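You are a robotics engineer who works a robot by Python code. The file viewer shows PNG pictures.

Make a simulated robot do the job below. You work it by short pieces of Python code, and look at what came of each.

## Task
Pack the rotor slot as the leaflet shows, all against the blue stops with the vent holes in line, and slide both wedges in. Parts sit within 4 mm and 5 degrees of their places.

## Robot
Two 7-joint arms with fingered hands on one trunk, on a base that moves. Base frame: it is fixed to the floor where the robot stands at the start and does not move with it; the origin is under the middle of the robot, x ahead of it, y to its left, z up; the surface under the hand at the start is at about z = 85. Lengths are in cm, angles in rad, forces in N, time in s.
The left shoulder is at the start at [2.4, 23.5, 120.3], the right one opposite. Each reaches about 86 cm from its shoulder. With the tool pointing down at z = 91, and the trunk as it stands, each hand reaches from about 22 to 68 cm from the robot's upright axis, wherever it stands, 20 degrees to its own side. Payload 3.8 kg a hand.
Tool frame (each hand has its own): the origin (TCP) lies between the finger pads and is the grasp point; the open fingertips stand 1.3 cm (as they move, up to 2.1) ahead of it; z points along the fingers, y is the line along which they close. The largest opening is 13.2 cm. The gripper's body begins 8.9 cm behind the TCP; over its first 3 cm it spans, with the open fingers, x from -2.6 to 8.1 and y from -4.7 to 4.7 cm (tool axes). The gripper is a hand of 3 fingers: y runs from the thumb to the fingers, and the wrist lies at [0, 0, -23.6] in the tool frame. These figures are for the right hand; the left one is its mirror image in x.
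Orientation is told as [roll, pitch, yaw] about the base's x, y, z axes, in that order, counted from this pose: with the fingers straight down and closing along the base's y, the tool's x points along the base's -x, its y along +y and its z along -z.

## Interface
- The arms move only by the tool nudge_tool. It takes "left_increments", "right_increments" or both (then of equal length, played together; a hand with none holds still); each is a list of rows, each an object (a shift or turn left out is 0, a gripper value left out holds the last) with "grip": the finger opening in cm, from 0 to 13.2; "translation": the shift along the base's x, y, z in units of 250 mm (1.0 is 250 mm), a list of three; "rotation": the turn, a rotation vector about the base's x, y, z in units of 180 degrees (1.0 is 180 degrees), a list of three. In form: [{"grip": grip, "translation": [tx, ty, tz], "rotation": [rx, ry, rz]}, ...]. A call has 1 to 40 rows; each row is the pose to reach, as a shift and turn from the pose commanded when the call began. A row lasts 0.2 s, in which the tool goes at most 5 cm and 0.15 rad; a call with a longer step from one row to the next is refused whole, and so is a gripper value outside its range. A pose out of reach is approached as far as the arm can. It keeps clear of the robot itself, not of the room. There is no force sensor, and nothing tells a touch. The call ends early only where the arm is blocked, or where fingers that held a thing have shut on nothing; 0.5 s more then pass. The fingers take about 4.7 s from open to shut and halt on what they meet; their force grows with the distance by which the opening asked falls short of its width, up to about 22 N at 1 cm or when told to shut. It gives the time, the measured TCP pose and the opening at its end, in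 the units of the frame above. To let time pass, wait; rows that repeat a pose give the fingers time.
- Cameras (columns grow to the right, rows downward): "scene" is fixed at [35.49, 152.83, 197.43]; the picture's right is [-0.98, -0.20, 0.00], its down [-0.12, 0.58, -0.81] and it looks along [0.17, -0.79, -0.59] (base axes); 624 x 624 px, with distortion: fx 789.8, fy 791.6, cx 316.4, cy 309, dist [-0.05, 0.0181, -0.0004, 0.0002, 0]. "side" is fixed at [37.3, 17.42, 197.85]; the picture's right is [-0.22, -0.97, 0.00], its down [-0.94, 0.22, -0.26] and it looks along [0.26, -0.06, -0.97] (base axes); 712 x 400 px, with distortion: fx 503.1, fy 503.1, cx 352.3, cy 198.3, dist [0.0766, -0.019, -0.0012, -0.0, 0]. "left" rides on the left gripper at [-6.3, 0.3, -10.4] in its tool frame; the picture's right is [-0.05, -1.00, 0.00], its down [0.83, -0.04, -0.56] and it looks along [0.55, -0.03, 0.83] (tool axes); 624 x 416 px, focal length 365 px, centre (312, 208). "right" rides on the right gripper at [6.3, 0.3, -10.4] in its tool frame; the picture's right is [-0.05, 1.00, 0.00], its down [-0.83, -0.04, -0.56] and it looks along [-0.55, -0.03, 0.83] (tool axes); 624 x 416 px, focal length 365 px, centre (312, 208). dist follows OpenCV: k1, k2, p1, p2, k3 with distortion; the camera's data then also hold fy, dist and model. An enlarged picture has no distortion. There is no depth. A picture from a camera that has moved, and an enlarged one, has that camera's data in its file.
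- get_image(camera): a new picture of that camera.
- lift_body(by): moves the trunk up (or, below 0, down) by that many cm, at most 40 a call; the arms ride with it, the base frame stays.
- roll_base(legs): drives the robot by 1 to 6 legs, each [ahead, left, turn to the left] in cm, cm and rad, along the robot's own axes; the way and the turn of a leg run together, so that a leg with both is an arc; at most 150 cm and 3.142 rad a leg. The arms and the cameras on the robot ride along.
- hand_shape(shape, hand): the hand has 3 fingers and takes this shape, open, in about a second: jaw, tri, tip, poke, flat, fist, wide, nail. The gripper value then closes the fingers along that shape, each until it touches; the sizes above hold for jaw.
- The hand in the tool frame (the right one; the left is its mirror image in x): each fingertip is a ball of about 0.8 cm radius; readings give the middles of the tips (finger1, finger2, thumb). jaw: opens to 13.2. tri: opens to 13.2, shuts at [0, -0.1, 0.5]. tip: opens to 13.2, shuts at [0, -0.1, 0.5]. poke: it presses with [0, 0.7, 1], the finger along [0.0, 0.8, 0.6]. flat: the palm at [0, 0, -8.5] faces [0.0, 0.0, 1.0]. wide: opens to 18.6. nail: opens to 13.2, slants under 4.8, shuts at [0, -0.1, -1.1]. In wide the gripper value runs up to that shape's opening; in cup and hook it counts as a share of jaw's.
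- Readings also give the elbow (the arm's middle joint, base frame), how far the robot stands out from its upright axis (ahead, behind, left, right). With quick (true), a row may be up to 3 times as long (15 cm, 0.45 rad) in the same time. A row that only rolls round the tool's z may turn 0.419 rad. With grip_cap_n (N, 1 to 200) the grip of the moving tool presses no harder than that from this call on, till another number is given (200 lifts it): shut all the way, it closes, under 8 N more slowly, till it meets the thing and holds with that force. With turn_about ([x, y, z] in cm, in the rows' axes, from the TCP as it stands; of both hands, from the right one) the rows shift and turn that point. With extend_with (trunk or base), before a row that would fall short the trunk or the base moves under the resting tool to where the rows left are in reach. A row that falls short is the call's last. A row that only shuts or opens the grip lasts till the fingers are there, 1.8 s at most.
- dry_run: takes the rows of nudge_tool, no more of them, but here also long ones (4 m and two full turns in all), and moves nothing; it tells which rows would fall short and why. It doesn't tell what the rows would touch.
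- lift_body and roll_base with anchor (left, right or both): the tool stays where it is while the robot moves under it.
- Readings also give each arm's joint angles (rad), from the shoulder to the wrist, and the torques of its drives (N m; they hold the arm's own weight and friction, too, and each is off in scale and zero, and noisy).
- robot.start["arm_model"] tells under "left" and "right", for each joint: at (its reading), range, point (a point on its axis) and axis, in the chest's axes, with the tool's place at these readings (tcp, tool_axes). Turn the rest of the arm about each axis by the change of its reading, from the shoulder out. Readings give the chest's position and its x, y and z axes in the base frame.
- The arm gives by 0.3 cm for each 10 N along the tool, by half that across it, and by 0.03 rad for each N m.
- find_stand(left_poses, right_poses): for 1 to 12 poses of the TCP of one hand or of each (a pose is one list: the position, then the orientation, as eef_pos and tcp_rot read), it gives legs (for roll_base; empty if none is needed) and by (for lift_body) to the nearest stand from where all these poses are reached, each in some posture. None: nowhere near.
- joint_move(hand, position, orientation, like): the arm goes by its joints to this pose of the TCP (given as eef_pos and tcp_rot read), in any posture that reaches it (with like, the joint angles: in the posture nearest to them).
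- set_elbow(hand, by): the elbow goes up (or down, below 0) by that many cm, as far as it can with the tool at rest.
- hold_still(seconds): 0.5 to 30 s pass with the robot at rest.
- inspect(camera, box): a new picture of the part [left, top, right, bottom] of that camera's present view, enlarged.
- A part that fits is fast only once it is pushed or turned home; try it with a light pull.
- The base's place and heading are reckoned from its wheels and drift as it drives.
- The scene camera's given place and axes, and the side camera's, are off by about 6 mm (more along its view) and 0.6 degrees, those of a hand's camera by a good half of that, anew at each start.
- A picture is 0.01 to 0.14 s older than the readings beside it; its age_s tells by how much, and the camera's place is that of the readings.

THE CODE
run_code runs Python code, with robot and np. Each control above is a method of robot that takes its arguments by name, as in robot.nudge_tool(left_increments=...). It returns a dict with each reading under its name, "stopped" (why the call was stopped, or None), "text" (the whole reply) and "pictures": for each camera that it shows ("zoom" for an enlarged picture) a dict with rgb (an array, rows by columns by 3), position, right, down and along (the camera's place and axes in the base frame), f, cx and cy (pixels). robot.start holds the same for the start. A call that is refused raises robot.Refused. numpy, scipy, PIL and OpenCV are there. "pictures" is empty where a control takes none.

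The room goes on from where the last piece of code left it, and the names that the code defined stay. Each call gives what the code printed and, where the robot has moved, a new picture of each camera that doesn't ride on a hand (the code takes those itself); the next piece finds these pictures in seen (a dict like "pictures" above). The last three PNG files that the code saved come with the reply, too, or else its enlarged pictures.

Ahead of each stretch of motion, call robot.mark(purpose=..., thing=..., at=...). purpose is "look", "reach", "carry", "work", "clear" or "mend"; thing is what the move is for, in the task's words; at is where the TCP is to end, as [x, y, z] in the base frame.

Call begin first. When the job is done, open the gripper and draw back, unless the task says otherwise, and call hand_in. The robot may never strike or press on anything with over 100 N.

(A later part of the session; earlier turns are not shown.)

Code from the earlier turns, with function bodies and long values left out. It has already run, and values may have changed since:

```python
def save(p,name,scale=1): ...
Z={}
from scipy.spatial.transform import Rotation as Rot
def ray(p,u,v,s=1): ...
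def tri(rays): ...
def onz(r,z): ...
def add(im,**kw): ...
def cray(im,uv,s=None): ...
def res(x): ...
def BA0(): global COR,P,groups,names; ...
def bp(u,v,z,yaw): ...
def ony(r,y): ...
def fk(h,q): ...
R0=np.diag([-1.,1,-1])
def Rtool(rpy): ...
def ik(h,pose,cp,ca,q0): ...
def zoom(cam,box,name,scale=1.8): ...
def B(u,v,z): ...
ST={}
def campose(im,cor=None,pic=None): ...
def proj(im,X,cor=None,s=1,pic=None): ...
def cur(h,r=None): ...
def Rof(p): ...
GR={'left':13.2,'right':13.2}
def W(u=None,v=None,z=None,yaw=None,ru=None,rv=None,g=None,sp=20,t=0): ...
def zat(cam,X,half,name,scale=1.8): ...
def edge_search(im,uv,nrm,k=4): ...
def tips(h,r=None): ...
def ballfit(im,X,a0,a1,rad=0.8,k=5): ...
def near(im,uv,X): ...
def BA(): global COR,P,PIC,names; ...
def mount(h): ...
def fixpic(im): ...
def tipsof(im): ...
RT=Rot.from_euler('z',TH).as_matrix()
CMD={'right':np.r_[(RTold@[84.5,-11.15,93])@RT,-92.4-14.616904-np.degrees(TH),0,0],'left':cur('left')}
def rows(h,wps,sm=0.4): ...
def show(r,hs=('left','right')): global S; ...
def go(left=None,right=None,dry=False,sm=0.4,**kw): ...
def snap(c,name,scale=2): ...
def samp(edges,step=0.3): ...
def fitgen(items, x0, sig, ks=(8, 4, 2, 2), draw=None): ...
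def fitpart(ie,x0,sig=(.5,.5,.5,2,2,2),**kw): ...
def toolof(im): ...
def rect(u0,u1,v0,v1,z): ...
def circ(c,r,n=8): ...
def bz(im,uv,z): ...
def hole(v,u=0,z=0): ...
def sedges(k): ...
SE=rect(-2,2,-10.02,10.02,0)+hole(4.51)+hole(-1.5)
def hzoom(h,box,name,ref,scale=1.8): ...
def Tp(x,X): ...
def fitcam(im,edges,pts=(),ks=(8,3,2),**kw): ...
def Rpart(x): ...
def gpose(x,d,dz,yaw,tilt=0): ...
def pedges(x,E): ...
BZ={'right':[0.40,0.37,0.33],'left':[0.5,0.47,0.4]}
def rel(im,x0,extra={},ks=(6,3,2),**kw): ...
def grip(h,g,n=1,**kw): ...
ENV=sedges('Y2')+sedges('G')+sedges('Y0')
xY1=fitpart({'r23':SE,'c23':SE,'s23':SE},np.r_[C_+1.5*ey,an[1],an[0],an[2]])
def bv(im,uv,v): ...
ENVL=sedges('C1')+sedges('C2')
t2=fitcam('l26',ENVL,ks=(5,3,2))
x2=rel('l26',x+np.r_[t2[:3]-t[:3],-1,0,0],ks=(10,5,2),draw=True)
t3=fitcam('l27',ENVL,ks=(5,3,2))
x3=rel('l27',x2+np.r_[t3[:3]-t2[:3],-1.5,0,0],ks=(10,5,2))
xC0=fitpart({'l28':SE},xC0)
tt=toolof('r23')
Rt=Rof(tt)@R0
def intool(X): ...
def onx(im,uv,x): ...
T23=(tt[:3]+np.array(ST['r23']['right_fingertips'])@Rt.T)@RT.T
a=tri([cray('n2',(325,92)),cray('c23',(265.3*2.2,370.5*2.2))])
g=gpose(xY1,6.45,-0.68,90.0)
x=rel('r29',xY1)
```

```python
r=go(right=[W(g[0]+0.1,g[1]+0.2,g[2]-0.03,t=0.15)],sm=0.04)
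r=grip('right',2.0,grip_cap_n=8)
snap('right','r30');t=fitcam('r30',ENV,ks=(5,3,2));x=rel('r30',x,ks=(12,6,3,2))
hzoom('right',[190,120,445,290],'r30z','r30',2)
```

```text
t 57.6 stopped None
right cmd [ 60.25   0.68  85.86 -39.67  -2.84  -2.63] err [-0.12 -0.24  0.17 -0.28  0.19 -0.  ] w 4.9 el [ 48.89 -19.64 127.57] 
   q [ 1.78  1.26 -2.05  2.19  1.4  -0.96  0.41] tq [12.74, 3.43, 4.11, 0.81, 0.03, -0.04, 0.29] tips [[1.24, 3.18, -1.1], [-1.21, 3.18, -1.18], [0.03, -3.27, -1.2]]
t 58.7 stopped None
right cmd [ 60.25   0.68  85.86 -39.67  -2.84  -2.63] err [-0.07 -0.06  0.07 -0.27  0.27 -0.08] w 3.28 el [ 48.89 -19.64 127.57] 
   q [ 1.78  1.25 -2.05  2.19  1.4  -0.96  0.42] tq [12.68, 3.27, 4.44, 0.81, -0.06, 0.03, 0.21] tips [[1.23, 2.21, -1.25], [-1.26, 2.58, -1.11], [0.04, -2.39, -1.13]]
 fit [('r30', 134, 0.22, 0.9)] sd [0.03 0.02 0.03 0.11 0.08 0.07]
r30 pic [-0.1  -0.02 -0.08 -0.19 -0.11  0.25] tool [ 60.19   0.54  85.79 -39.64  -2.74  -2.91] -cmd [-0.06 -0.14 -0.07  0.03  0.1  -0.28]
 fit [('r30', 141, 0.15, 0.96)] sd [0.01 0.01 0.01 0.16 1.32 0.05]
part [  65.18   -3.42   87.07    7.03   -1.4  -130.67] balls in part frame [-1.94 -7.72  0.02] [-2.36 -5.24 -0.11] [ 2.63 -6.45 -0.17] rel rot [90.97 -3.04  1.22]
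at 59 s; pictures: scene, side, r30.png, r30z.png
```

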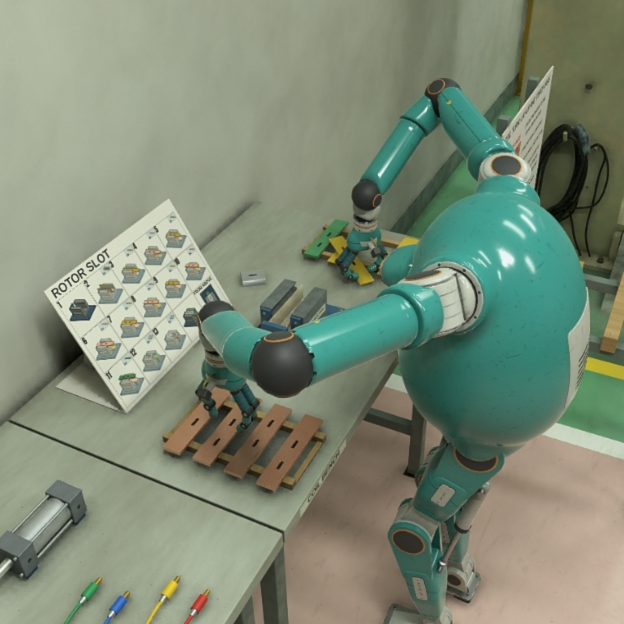

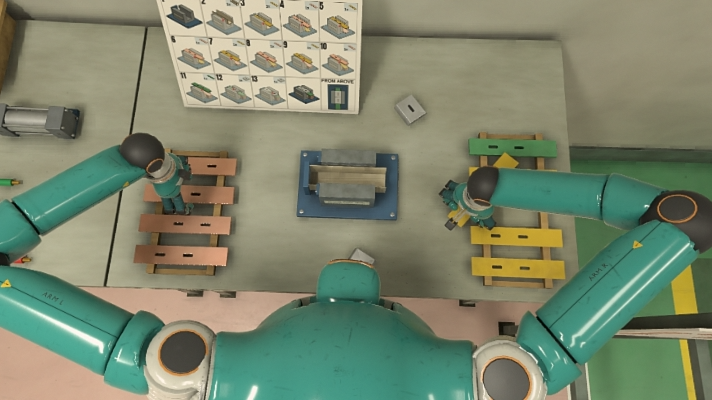

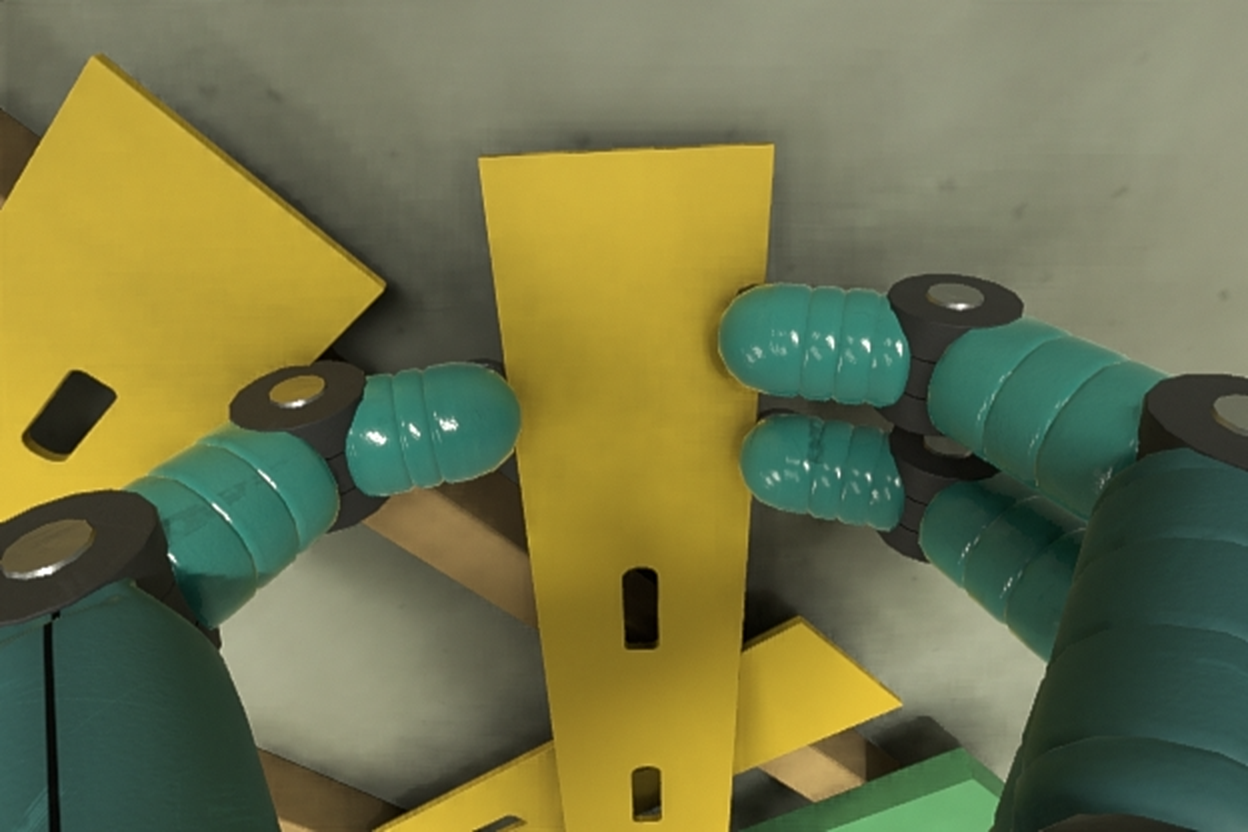

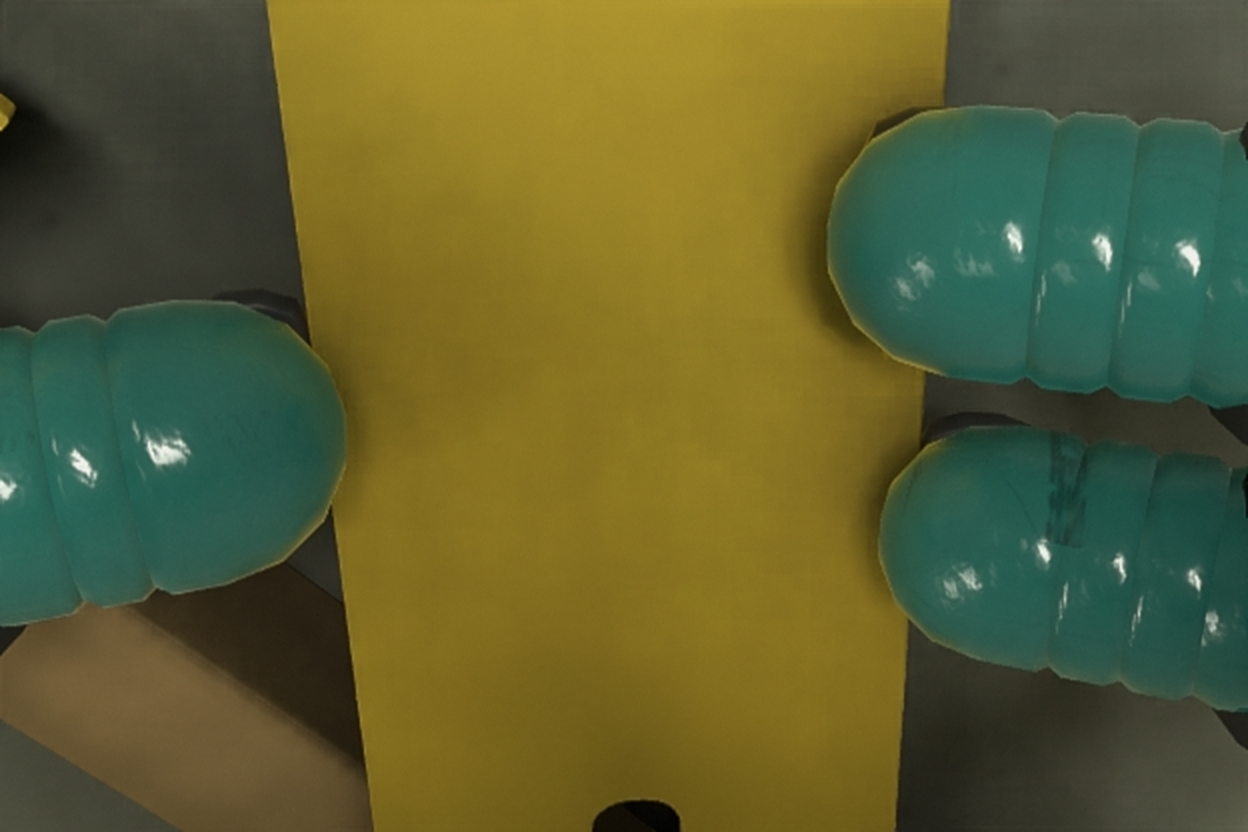

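```python
r=go(right=[W(z=CMD['right'][2]+0.8,sp=3)],sm=0.15)
snap('right','r31');t2=fitcam('r31',ENV,ks=(5,3,2));x2=rel('r31',x+np.r_[t2[:3]-t[:3],-1,0,0],ks=(14,8,4,2),draw=True)
```

```text
t 59.7 stopped None
right cmd [ 60.25   0.68  86.66 -39.67  -2.84  -2.63] err [ 0.1  -0.24  0.09  0.01  0.13 -0.1 ] w 3.15 el [ 48.31 -19.75 127.78] 
   q [ 1.8   1.27 -2.04  2.19  1.42 -0.97  0.4 ] tq [13.36, 3.89, 4.8, 1.21, 0.07, -0.04, 0.21] tips [[1.24, 2.05, -1.2], [-1.22, 2.59, -1.01], [0.04, -2.39, -1.13]]
 fit [('r31', 159, 0.21, 0.91)] sd [0.03 0.02 0.03 0.1  0.07 0.06]
r31 pic [-0.08  0.07 -0.07 -0.07 -0.18  0.17] tool [ 60.29   0.45  86.66 -39.6   -2.69  -2.92] -cmd [ 0.05 -0.23  0.    0.07  0.15 -0.29]
 fit [('r31', 153, 0.15, 0.97)] sd [0.01 0.01 0.02 0.15 1.17 0.04]
part [  65.33   -3.53   87.4     2.11   -2.1  -130.76] balls in part frame [-1.75 -7.73 -0.08] [-2.34 -5.28  0.02] [ 2.66 -6.45 -0.21] rel rot [91.1   1.85  1.97]
at 60 s; pictures: scene, side, r31.png, ov_r31.png
```

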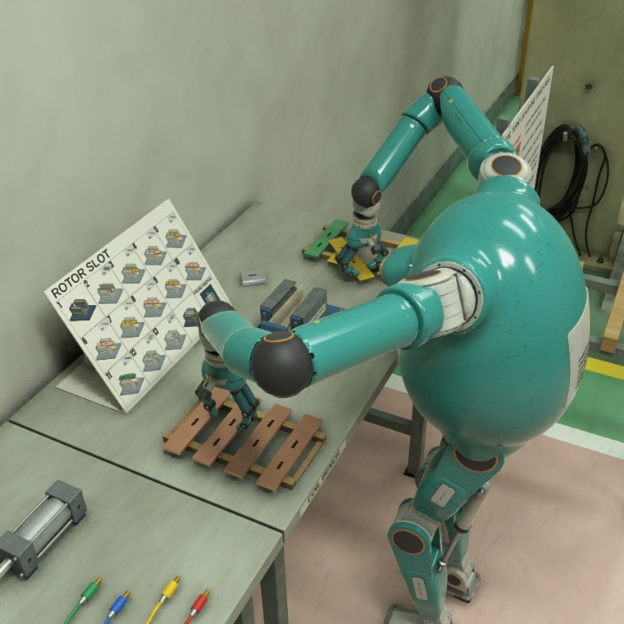

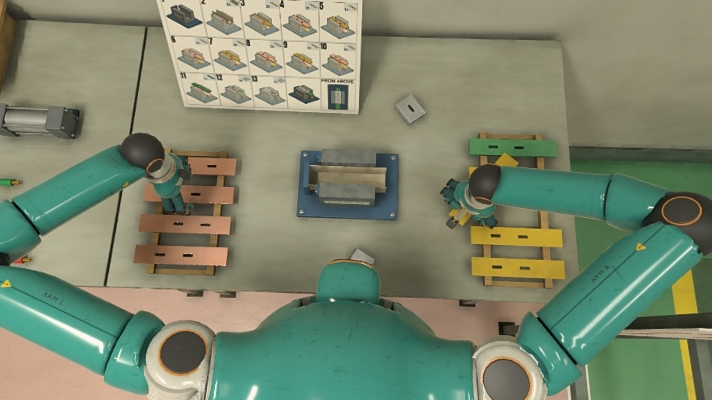

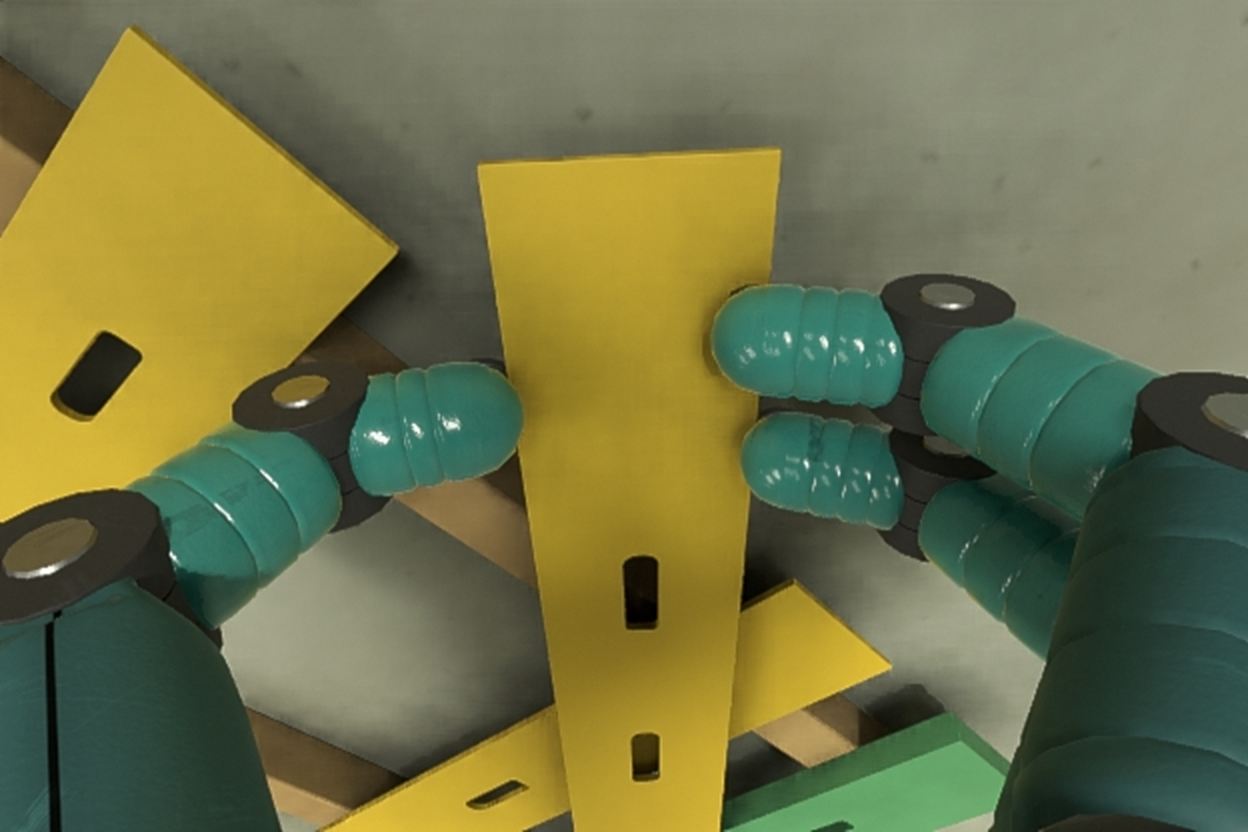

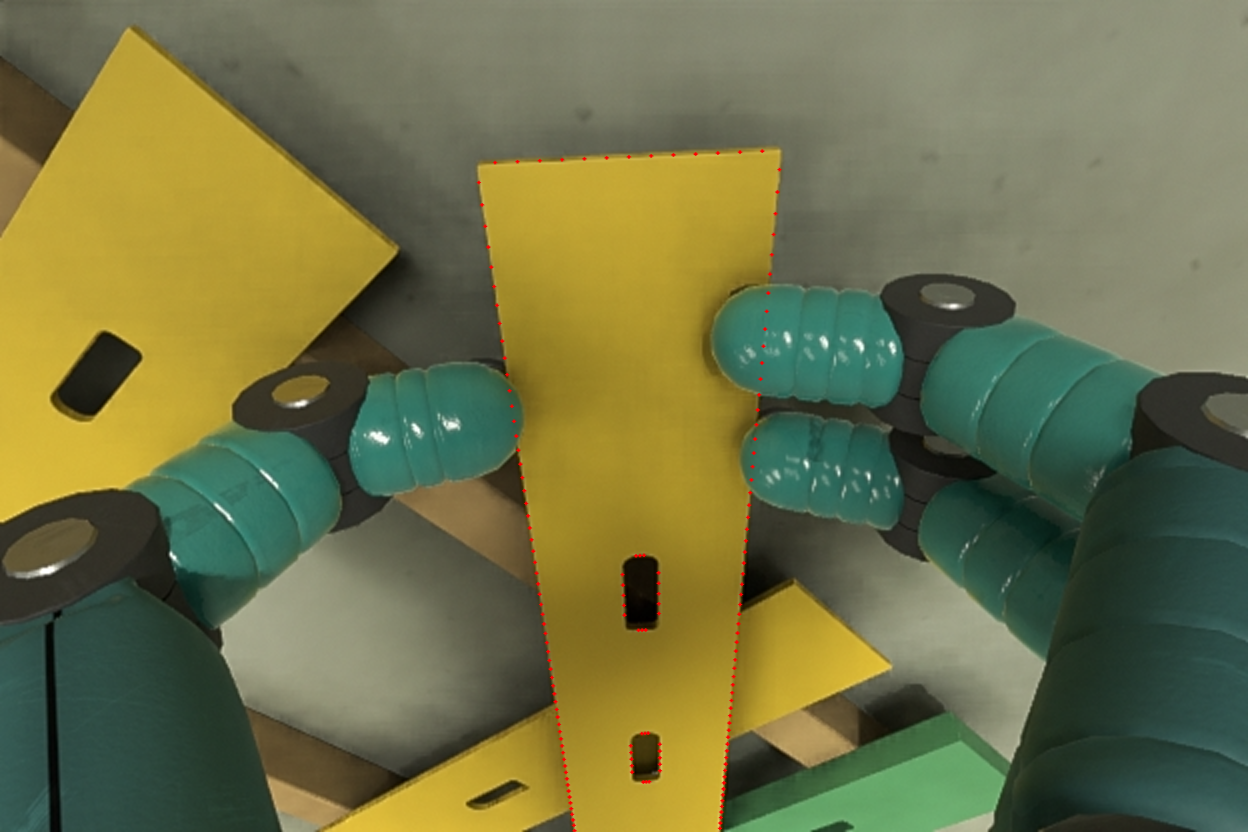

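```python
r=go(right=[W(z=CMD['right'][2]+0.5,t=0.5)],sm=0.1)
snap('right','r32',0);t3=fitcam('r32',ENV,ks=(5,3,2));x3=rel('r32',x2+np.r_[t3[:3]-t2[:3],0,0,0],ks=(14,8,4,2),draw=True)
```

```text
t 60.6 stopped None
right cmd [ 60.25   0.68  87.16 -39.67  -2.84  -2.63] err [ 0.06 -0.26  0.14 -0.16  0.16 -0.13] w 3.15 el [ 48.31 -19.92 128.61] 
   q [ 1.83  1.27 -2.06  2.2   1.44 -0.96  0.39] tq [13.09, 3.35, 4.61, 0.48, 0.01, -0.05, 0.14] tips [[1.24, 2.05, -1.2], [-1.22, 2.59, -1.01], [0.04, -2.39, -1.13]]
 fit [('r32', 199, 0.23, 0.94)] sd [0.02 0.02 0.03 0.09 0.07 0.05]
r32 pic [-0.09 -0.04 -0.08 -0.1  -0.12  0.16] tool [ 60.27   0.44  87.23 -39.65  -2.72  -2.89] -cmd [ 0.03 -0.24  0.07  0.02  0.12 -0.26]
 fit [('r32', 156, 0.14, 0.96)] sd [0.01 0.01 0.02 0.16 1.1  0.04]
part [  65.32   -3.55   87.9     1.49   -2.78 -130.85] balls in part frame [-1.75 -7.73 -0.08] [-2.33 -5.29  0.06] [ 2.66 -6.45 -0.24] rel rot [91.13  2.47  2.61]
at 61 s; pictures: scene, side, ov_r32.png
```

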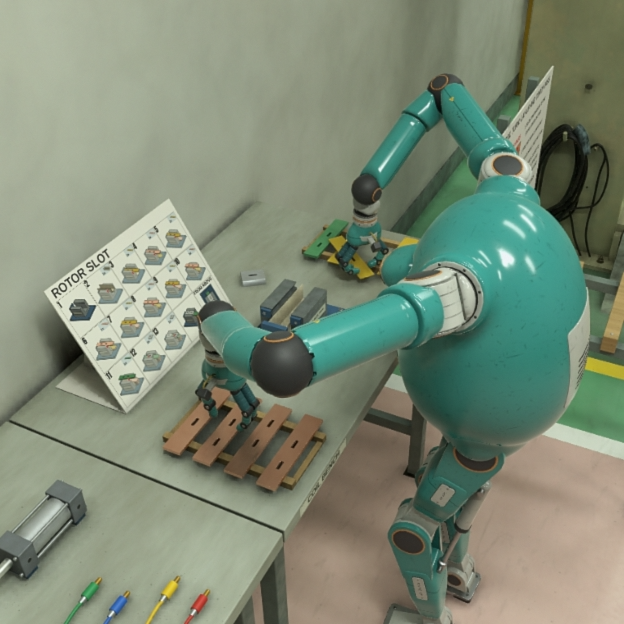

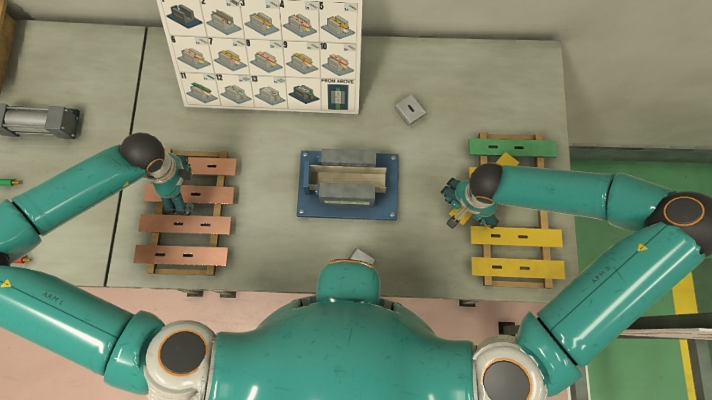

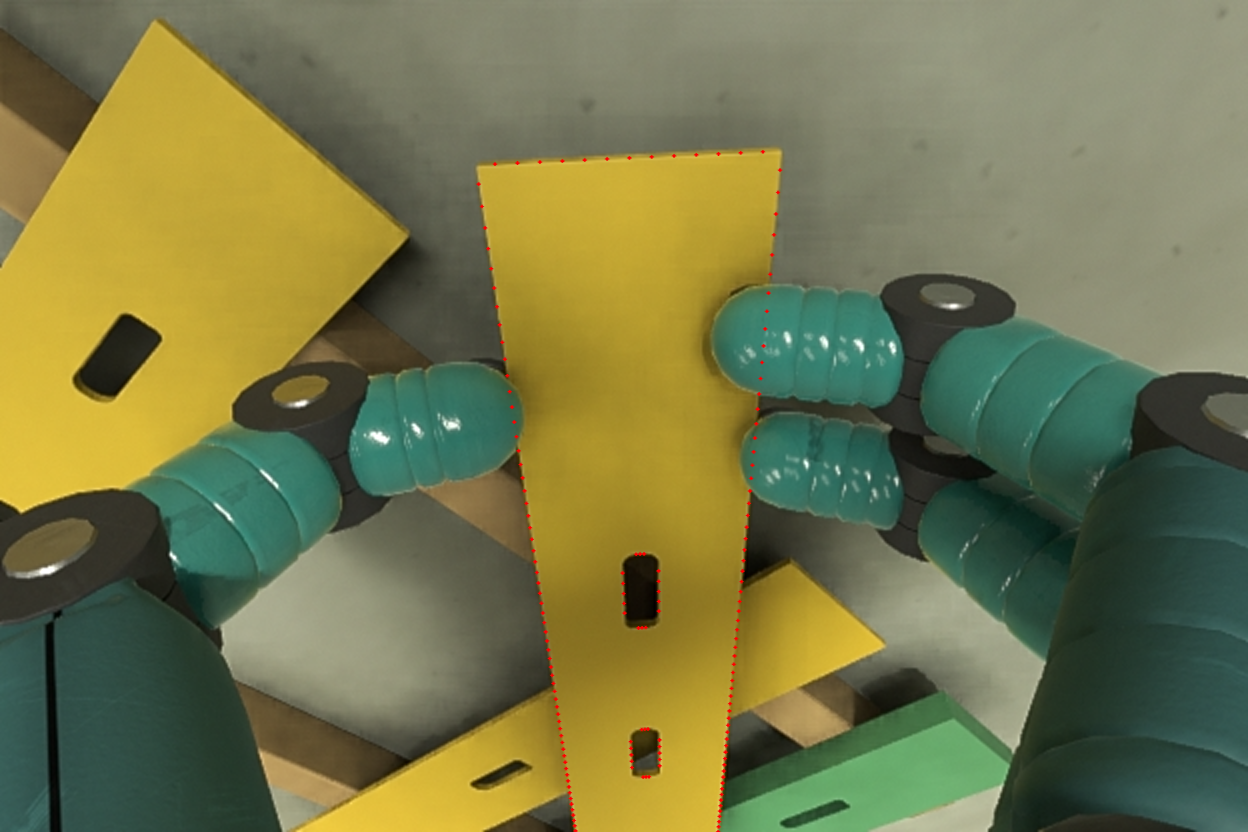

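```python
def hand_for(xnew,x,t):
    Rr=Rpart(xnew)@Rpart(x).T
    return np.r_[xnew[:3]+Rr@(t[:3]-x[:3]),np.degrees(Rot.from_matrix(Rr@Rof(t)).as_euler('zxy'))]
CMD['right'][:3]+=[0,-0.2,0.02]
g=hand_for(np.array([61.56,-7.6,86.95,0.8,0,-180]),x3,t3);print(g)
robot.mark(purpose='mend',thing='first yellow strip',at=B(*g[:3]))
r=go(right=[W(g[0],g[1],86.95,*g[3:]),W(z=g[2],sp=4)],sm=0.25)
r=grip('right',4.8)
snap('right','r33');t=fitcam('r33',ENV,ks=(5,3,2));x=rel('r33',np.array([61.56,-7.6,86.8,0,0,-180]),ks=(14,8,4,2))
```

```text
[ 61.3   -1.17  86.35 -88.84  -3.27  -2.61]
t 62.6 stopped None
right cmd [ 61.3   -1.17  86.35 -88.84  -3.27  -2.61] err [ 0.06 -0.06  0.05  0.17 -0.17  0.13] w 3.04 el [ 48.03 -20.45 127.88] 
   q [ 1.77  1.29 -2.03  2.15  1.44 -0.98  1.18] tq [12.44, 3.87, 4.78, 0.67, 0.07, 0.05, 0.15] tips [[1.22, 1.93, -1.16], [-1.22, 2.59, -1.01], [0.07, -2.44, -1.11]]
t 64.0 stopped None
right cmd [ 61.3   -1.17  86.35 -88.84  -3.27  -2.61] err [ 0.07 -0.07  0.05  0.17 -0.17  0.13] w 4.9 el [ 48.03 -20.45 127.88] 
   q [ 1.77  1.29 -2.03  2.15  1.44 -0.98  1.18] tq [12.56, 3.42, 4.87, 0.81, -0.06, -0.02, 0.27] tips [[1.19, 3.21, -1.13], [-1.2, 3.22, -1.06], [-0.06, -3.33, -1.12]]
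 fit [('r33', 250, 0.18, 0.84)] sd [0.02 0.01 0.02 0.07 0.06 0.05]
r33 pic [-0.18  0.05  0.01 -0.19 -0.03  0.24] tool [ 61.2   -1.2   86.4  -88.4   -3.64  -2.6 ] -cmd [-0.1  -0.03  0.05  0.44 -0.37  0.01]
 fit [('r33', 171, 0.13, 0.99)] sd [0.01 0.01 0.01 0.15 0.96 0.04]
part [  61.42   -7.62   86.79    0.11    0.05 -179.6 ] balls in part frame [-2.99 -7.7   0.08] [-3.04 -5.32  0.23] [ 3.52 -6.32 -0.14] rel rot [91.19  3.55  2.52]
at 64 s; pictures: scene, side, r33.png
```

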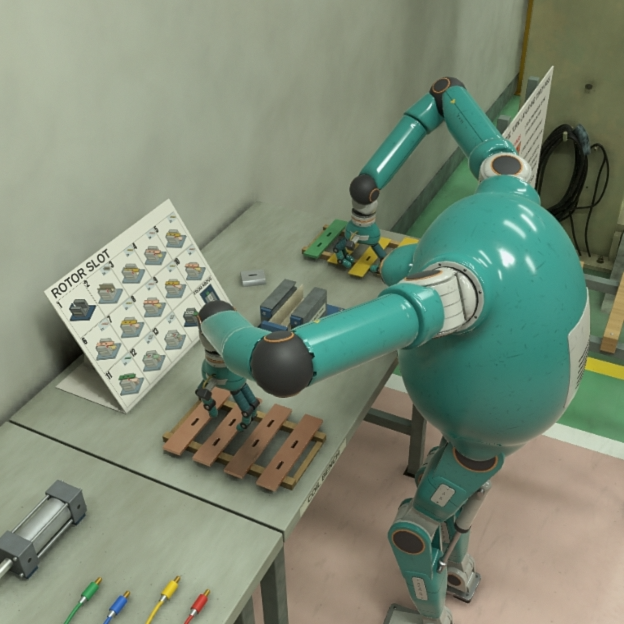

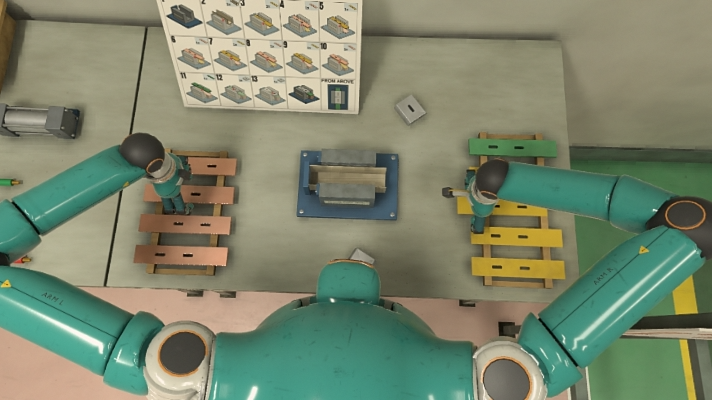

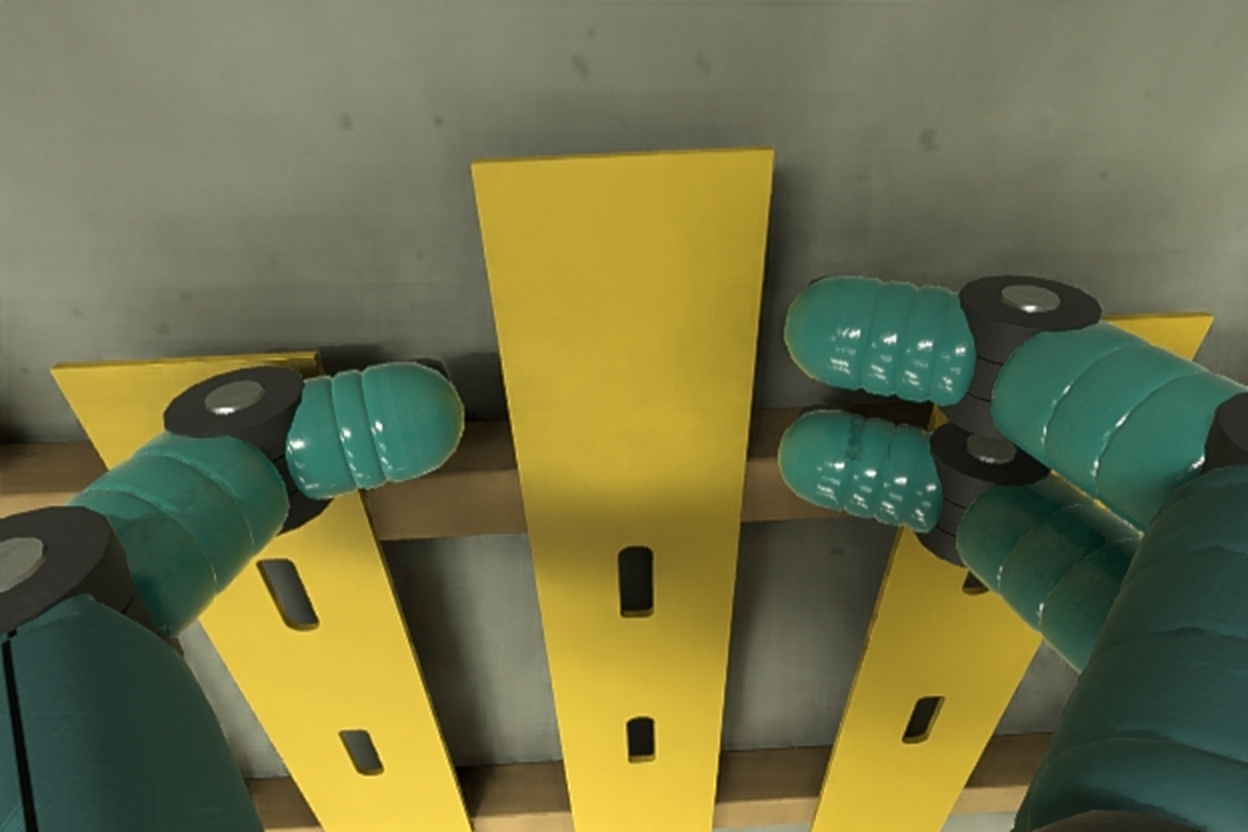

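```python
xY1=x.copy();CMD['right'][:3]=t[:3]-[0,0,0.02]
xY0=np.array([68.57,-10.48,86.8,0,0,0.05])
robot.mark(purpose='reach',thing='first yellow strip',at=B(68.52,-13.3,86.25))
r=go(right=[W(z=88.2,ru=0,rv=0,sp=10),W(68.52,-13.3,88.2,-90.2),W(z=87.4,sp=3),W(z=86.25,sp=4)],sm=0.25)
ENV=sedges('Y2')+sedges('G')+pedges(xY1,SE)
snap('right','r34');t=fitcam('r34',ENV+sedges('Y0'),ks=(6,3,2));x=rel('r34',xY0)
```

```text
t 66.3 stopped None
right cmd [ 68.52 -13.3   86.25 -90.2    0.     0.  ] err [-0.03 -0.1   0.17  0.18  0.    0.11] w 4.89 el [ 45.52 -22.86 126.17] 
   q [ 1.67  1.39 -1.99  1.69  1.79 -0.97  0.51] tq [13.28, 4.67, 5.15, -0.12, -0.03, 0.08, 0.21] tips [[1.19, 3.21, -1.13], [-1.27, 3.17, -1.15], [-0.06, -3.33, -1.12]]
 fit [('r34', 250, 0.26, 0.91)] sd [0.02 0.02 0.01 0.08 0.07 0.05]
r34 pic [-0.09  0.1  -0.03 -0.1  -0.07  0.35] tool [ 68.52 -13.21  86.35 -89.65  -0.08   0.01] -cmd [-0.    0.09  0.1   0.55 -0.08  0.01]
 fit [('r34', 112, 0.1, 1.0)] sd [0.01 0.02 0.02 0.14 0.68 0.06]
part [ 68.59 -10.44  86.84   0.12  -0.09  -0.18] balls in part frame [ 3.14 -1.55 -0.09] [ 3.12 -4.01 -0.08] [-3.39 -2.86 -0.09] rel rot [-89.48  -0.2    0.09]
at 66 s; pictures: scene, side, r34.png
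```

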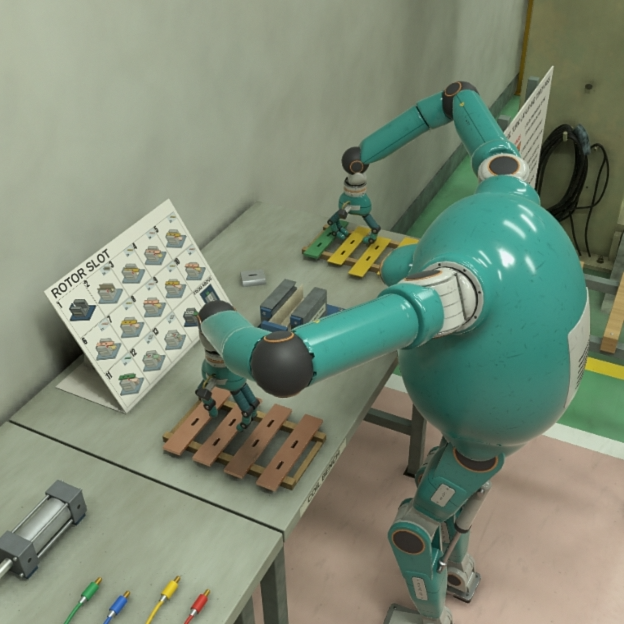

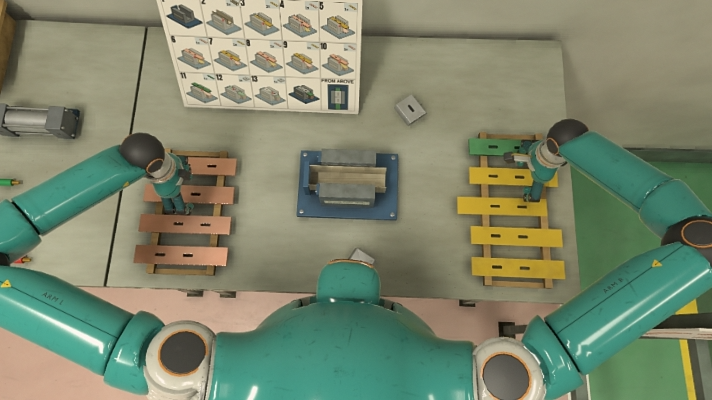

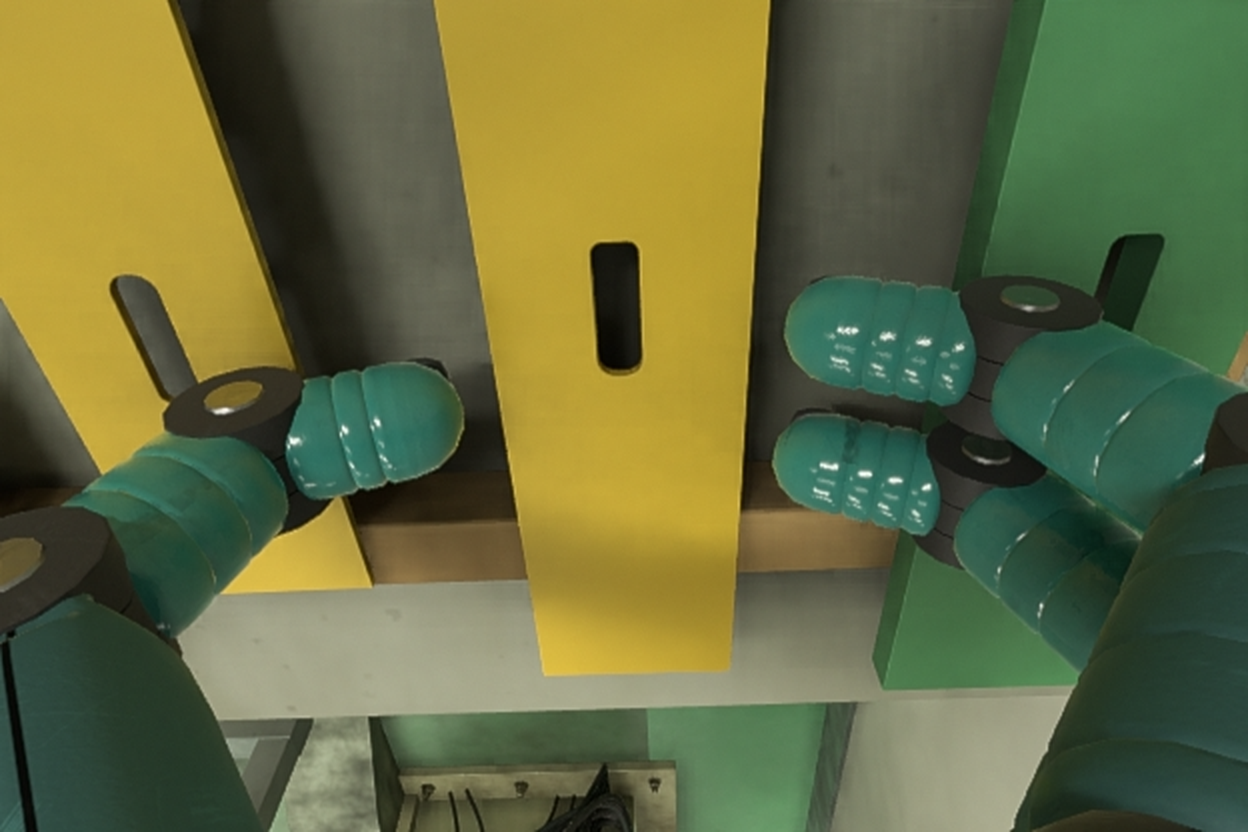

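```python
def close(h,g,d=(0,0,0),cap=8):
    row={'grip':g,'translation':[float(a) for a in RT@np.array(d,float)/25]}
    r=robot.nudge_tool(**{h+'_increments':[dict(row,grip=GR[h]),row] if np.any(d) else [row]},grip_cap_n=cap);GR[h]=g;CMD[h][:3]+=d;show(r,[h]);return r
r=close('right',2.0,(0.05,-0.08,-0.13),8)
snap('right','r35',0);t=fitcam('r35',ENV,ks=(5,3,2));x=rel('r35',x,ks=(12,6,3,2))
hzoom('right',[190,120,445,290],'r35z','r35',2)
```

```text
t 67.6 stopped None
right cmd [ 68.57 -13.38  86.12 -90.2    0.     0.  ] err [ 0.22  0.11  0.21  0.18 -0.   -0.17] w 3.44 el [ 45.52 -22.86 126.17] 
   q [ 1.67  1.39 -1.99  1.69  1.79 -0.97  0.51] tq [12.34, 4.86, 3.91, -0.62, 0.0, -0.05, 0.27] tips [[1.22, 2.53, -1.11], [-1.2, 2.44, -1.11], [0.03, -2.47, -1.19]]
 fit [('r35', 121, 0.17, 0.9)] sd [0.02 0.02 0.01 0.08 0.09 0.06]
r35 pic [-0.12  0.05 -0.   -0.08  0.03  0.18] tool [ 68.6  -13.29  86.25 -89.8   -0.04  -0.21] -cmd [ 0.03  0.09  0.13  0.4  -0.04 -0.21]
 fit [('r35', 103, 0.1, 0.98)] sd [0.01 0.02 0.02 0.15 0.7  0.06]
part [ 68.71 -10.45  86.85   0.14   0.46   0.24] balls in part frame [ 2.41 -1.63 -0.16] [ 2.32 -4.05 -0.16] [-2.59 -2.81 -0.24] rel rot [-90.04  -0.18  -0.67]
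at 68 s; pictures: scene, side, r35z.png
```

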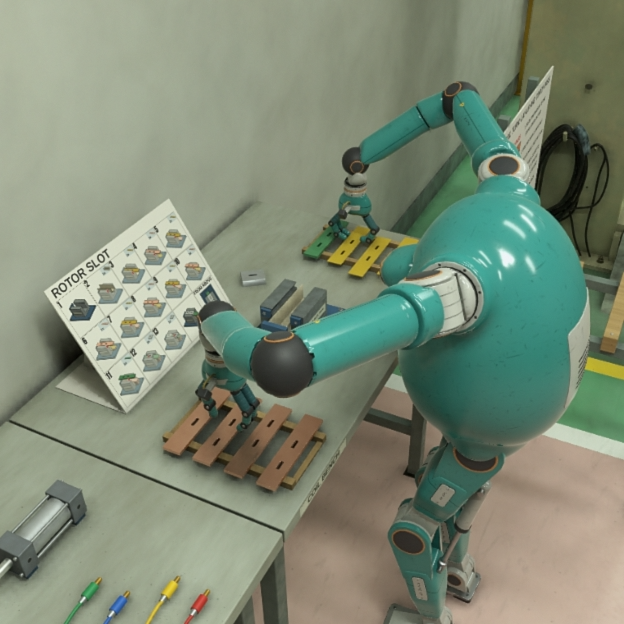

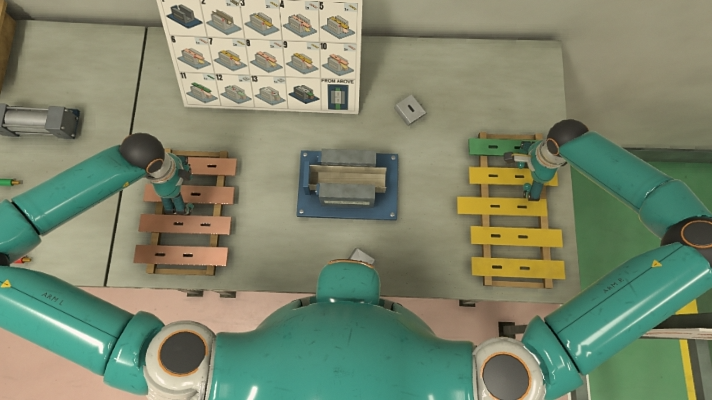

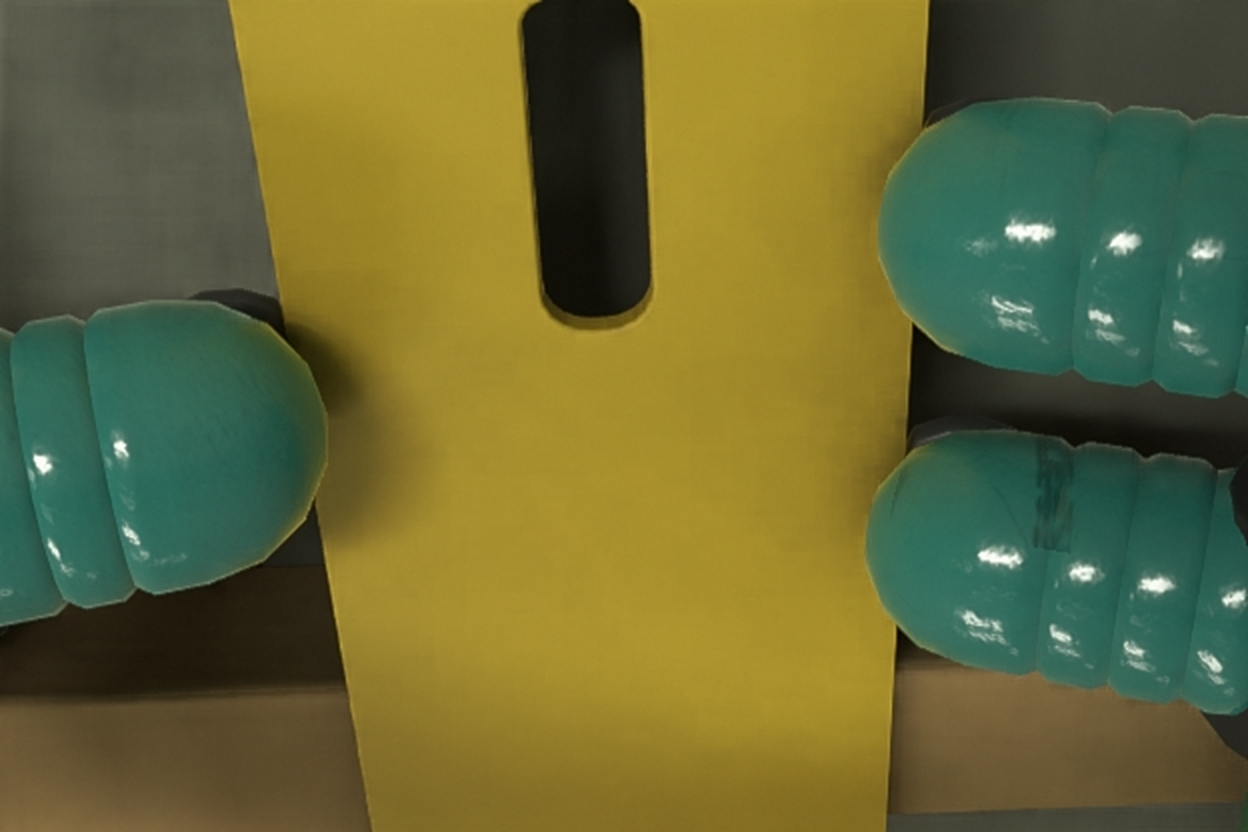

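```python
robot.mark(purpose='carry',thing='first yellow strip',at=B(65.5,17.0,88.2))
r=go(right=[W(z=CMD['right'][2]+1.6,sp=4)],sm=0.2)
snap('right','r36',0);t2=fitcam('r36',ENV,ks=(5,3,2));x2=rel('r36',x+np.r_[t2[:3]-t[:3],0,0,0],ks=(12,6,3,2),draw=True)
```

```text
t 68.5 stopped None
right cmd [ 68.57 -13.38  87.72 -90.2    0.     0.  ] err [ 0.21 -0.05  0.12  0.24 -0.    0.17] w 3.3 el [ 44.89 -22.87 126.85] 
   q [ 1.69  1.4  -1.98  1.69  1.8  -1.01  0.5 ] tq [13.32, 4.48, 5.38, -0.47, 0.13, -0.03, 0.17] tips [[1.22, 2.53, -1.11], [-1.2, 2.44, -1.11], [-0.07, -2.57, -1.19]]
 fit [('r36', 135, 0.15, 0.93)] sd [0.02 0.03 0.01 0.1  0.08 0.06]
r36 pic [-0.11  0.11 -0.02 -0.09 -0.08  0.16] tool [ 68.68 -13.33  87.74 -89.84  -0.02   0.05] -cmd [ 0.11  0.05  0.02  0.36 -0.02  0.05]
 fit [('r36', 101, 0.13, 0.97)] sd [0.01 0.02 0.02 0.15 0.71 0.06]
part [ 68.77 -10.48  88.27   0.21   0.67   0.18] balls in part frame [ 2.44 -1.63 -0.1 ] [ 2.35 -4.05 -0.09] [-2.66 -2.92 -0.17] rel rot [-90.02  -0.24  -0.63]
at 69 s; pictures: scene, side, ov_r36.png
```

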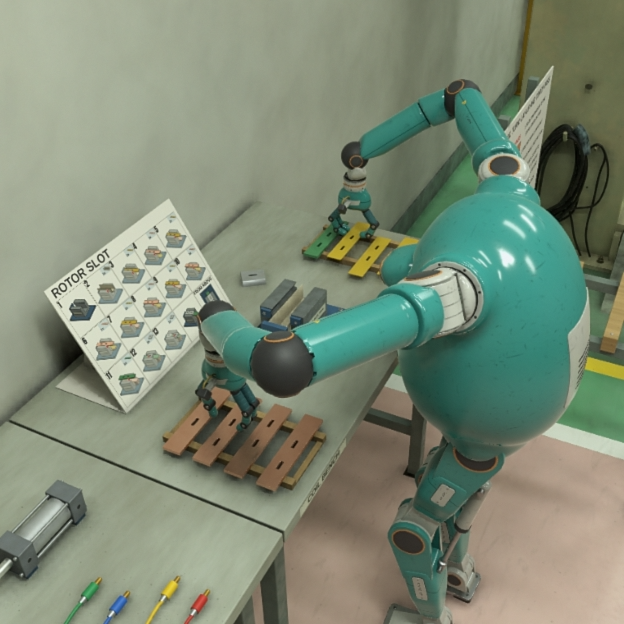

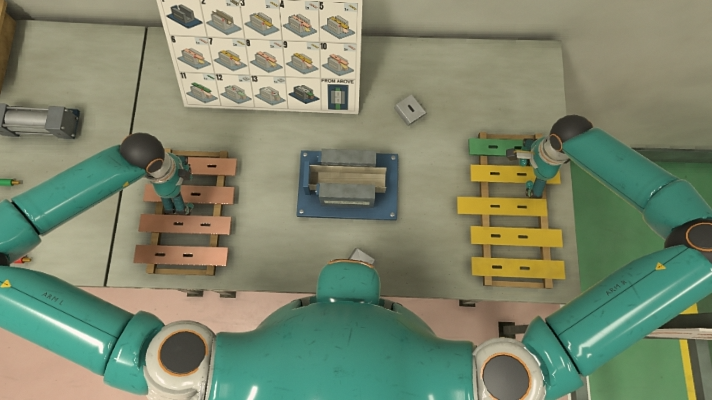

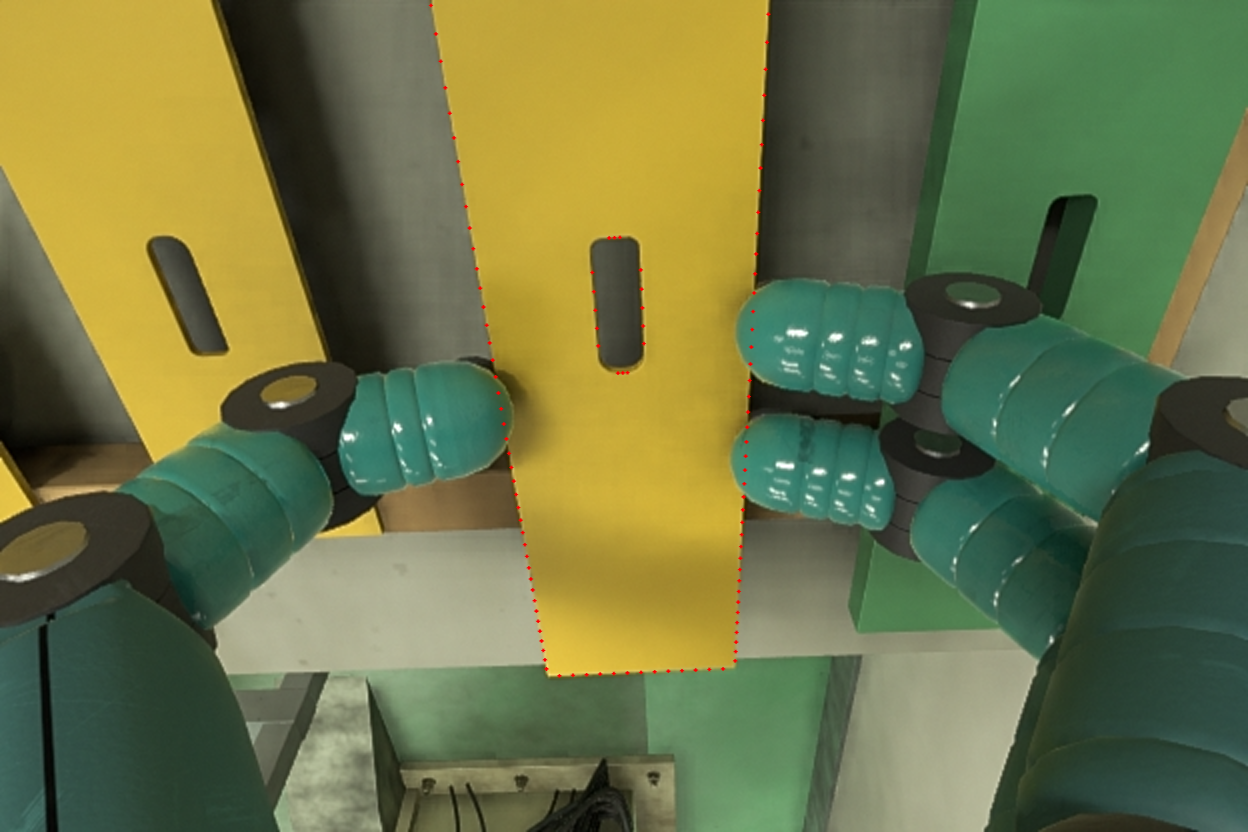

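```python
r=go(right=[W(68.0,-8.5,88.6,sp=10)],sm=0.25)
snap('right','r37',0);t3=fitcam('r37',ENV,ks=(5,3,2));x3=rel('r37',x2+np.r_[t3[:3]-t2[:3],0,0,0],ks=(12,6,3,2))
```

```text
t 69.7 stopped None
right cmd [ 68.   -8.5  88.6 -90.2   0.    0. ] err [ 0.22  0.03  0.02  0.24 -0.    0.17] w 3.3 el [ 46.33 -21.69 127.58] 
   q [ 1.76  1.35 -2.    1.79  1.77 -1.01  0.67] tq [13.97, 3.57, 5.36, -0.61, 0.1, -0.03, 0.15] tips [[1.22, 2.53, -1.11], [-1.2, 2.44, -1.11], [-0.07, -2.57, -1.19]]
 fit [('r37', 233, 0.17, 0.9)] sd [0.02 0.02 0.01 0.05 0.06 0.04]
r37 pic [-0.06  0.02 -0.03 -0.11 -0.08  0.12] tool [ 68.28  -8.37  88.54 -89.87  -0.11   0.01] -cmd [ 0.28  0.13 -0.06  0.33 -0.11  0.01]
 fit [('r37', 102, 0.14, 0.98)] sd [0.01 0.02 0.02 0.15 0.71 0.06]
part [68.36 -5.52 89.07  0.21  0.69  0.13] balls in part frame [ 2.44 -1.63 -0.1 ] [ 2.35 -4.05 -0.09] [-2.66 -2.92 -0.17] rel rot [-90.    -0.32  -0.68]
at 70 s; pictures: scene, side
```

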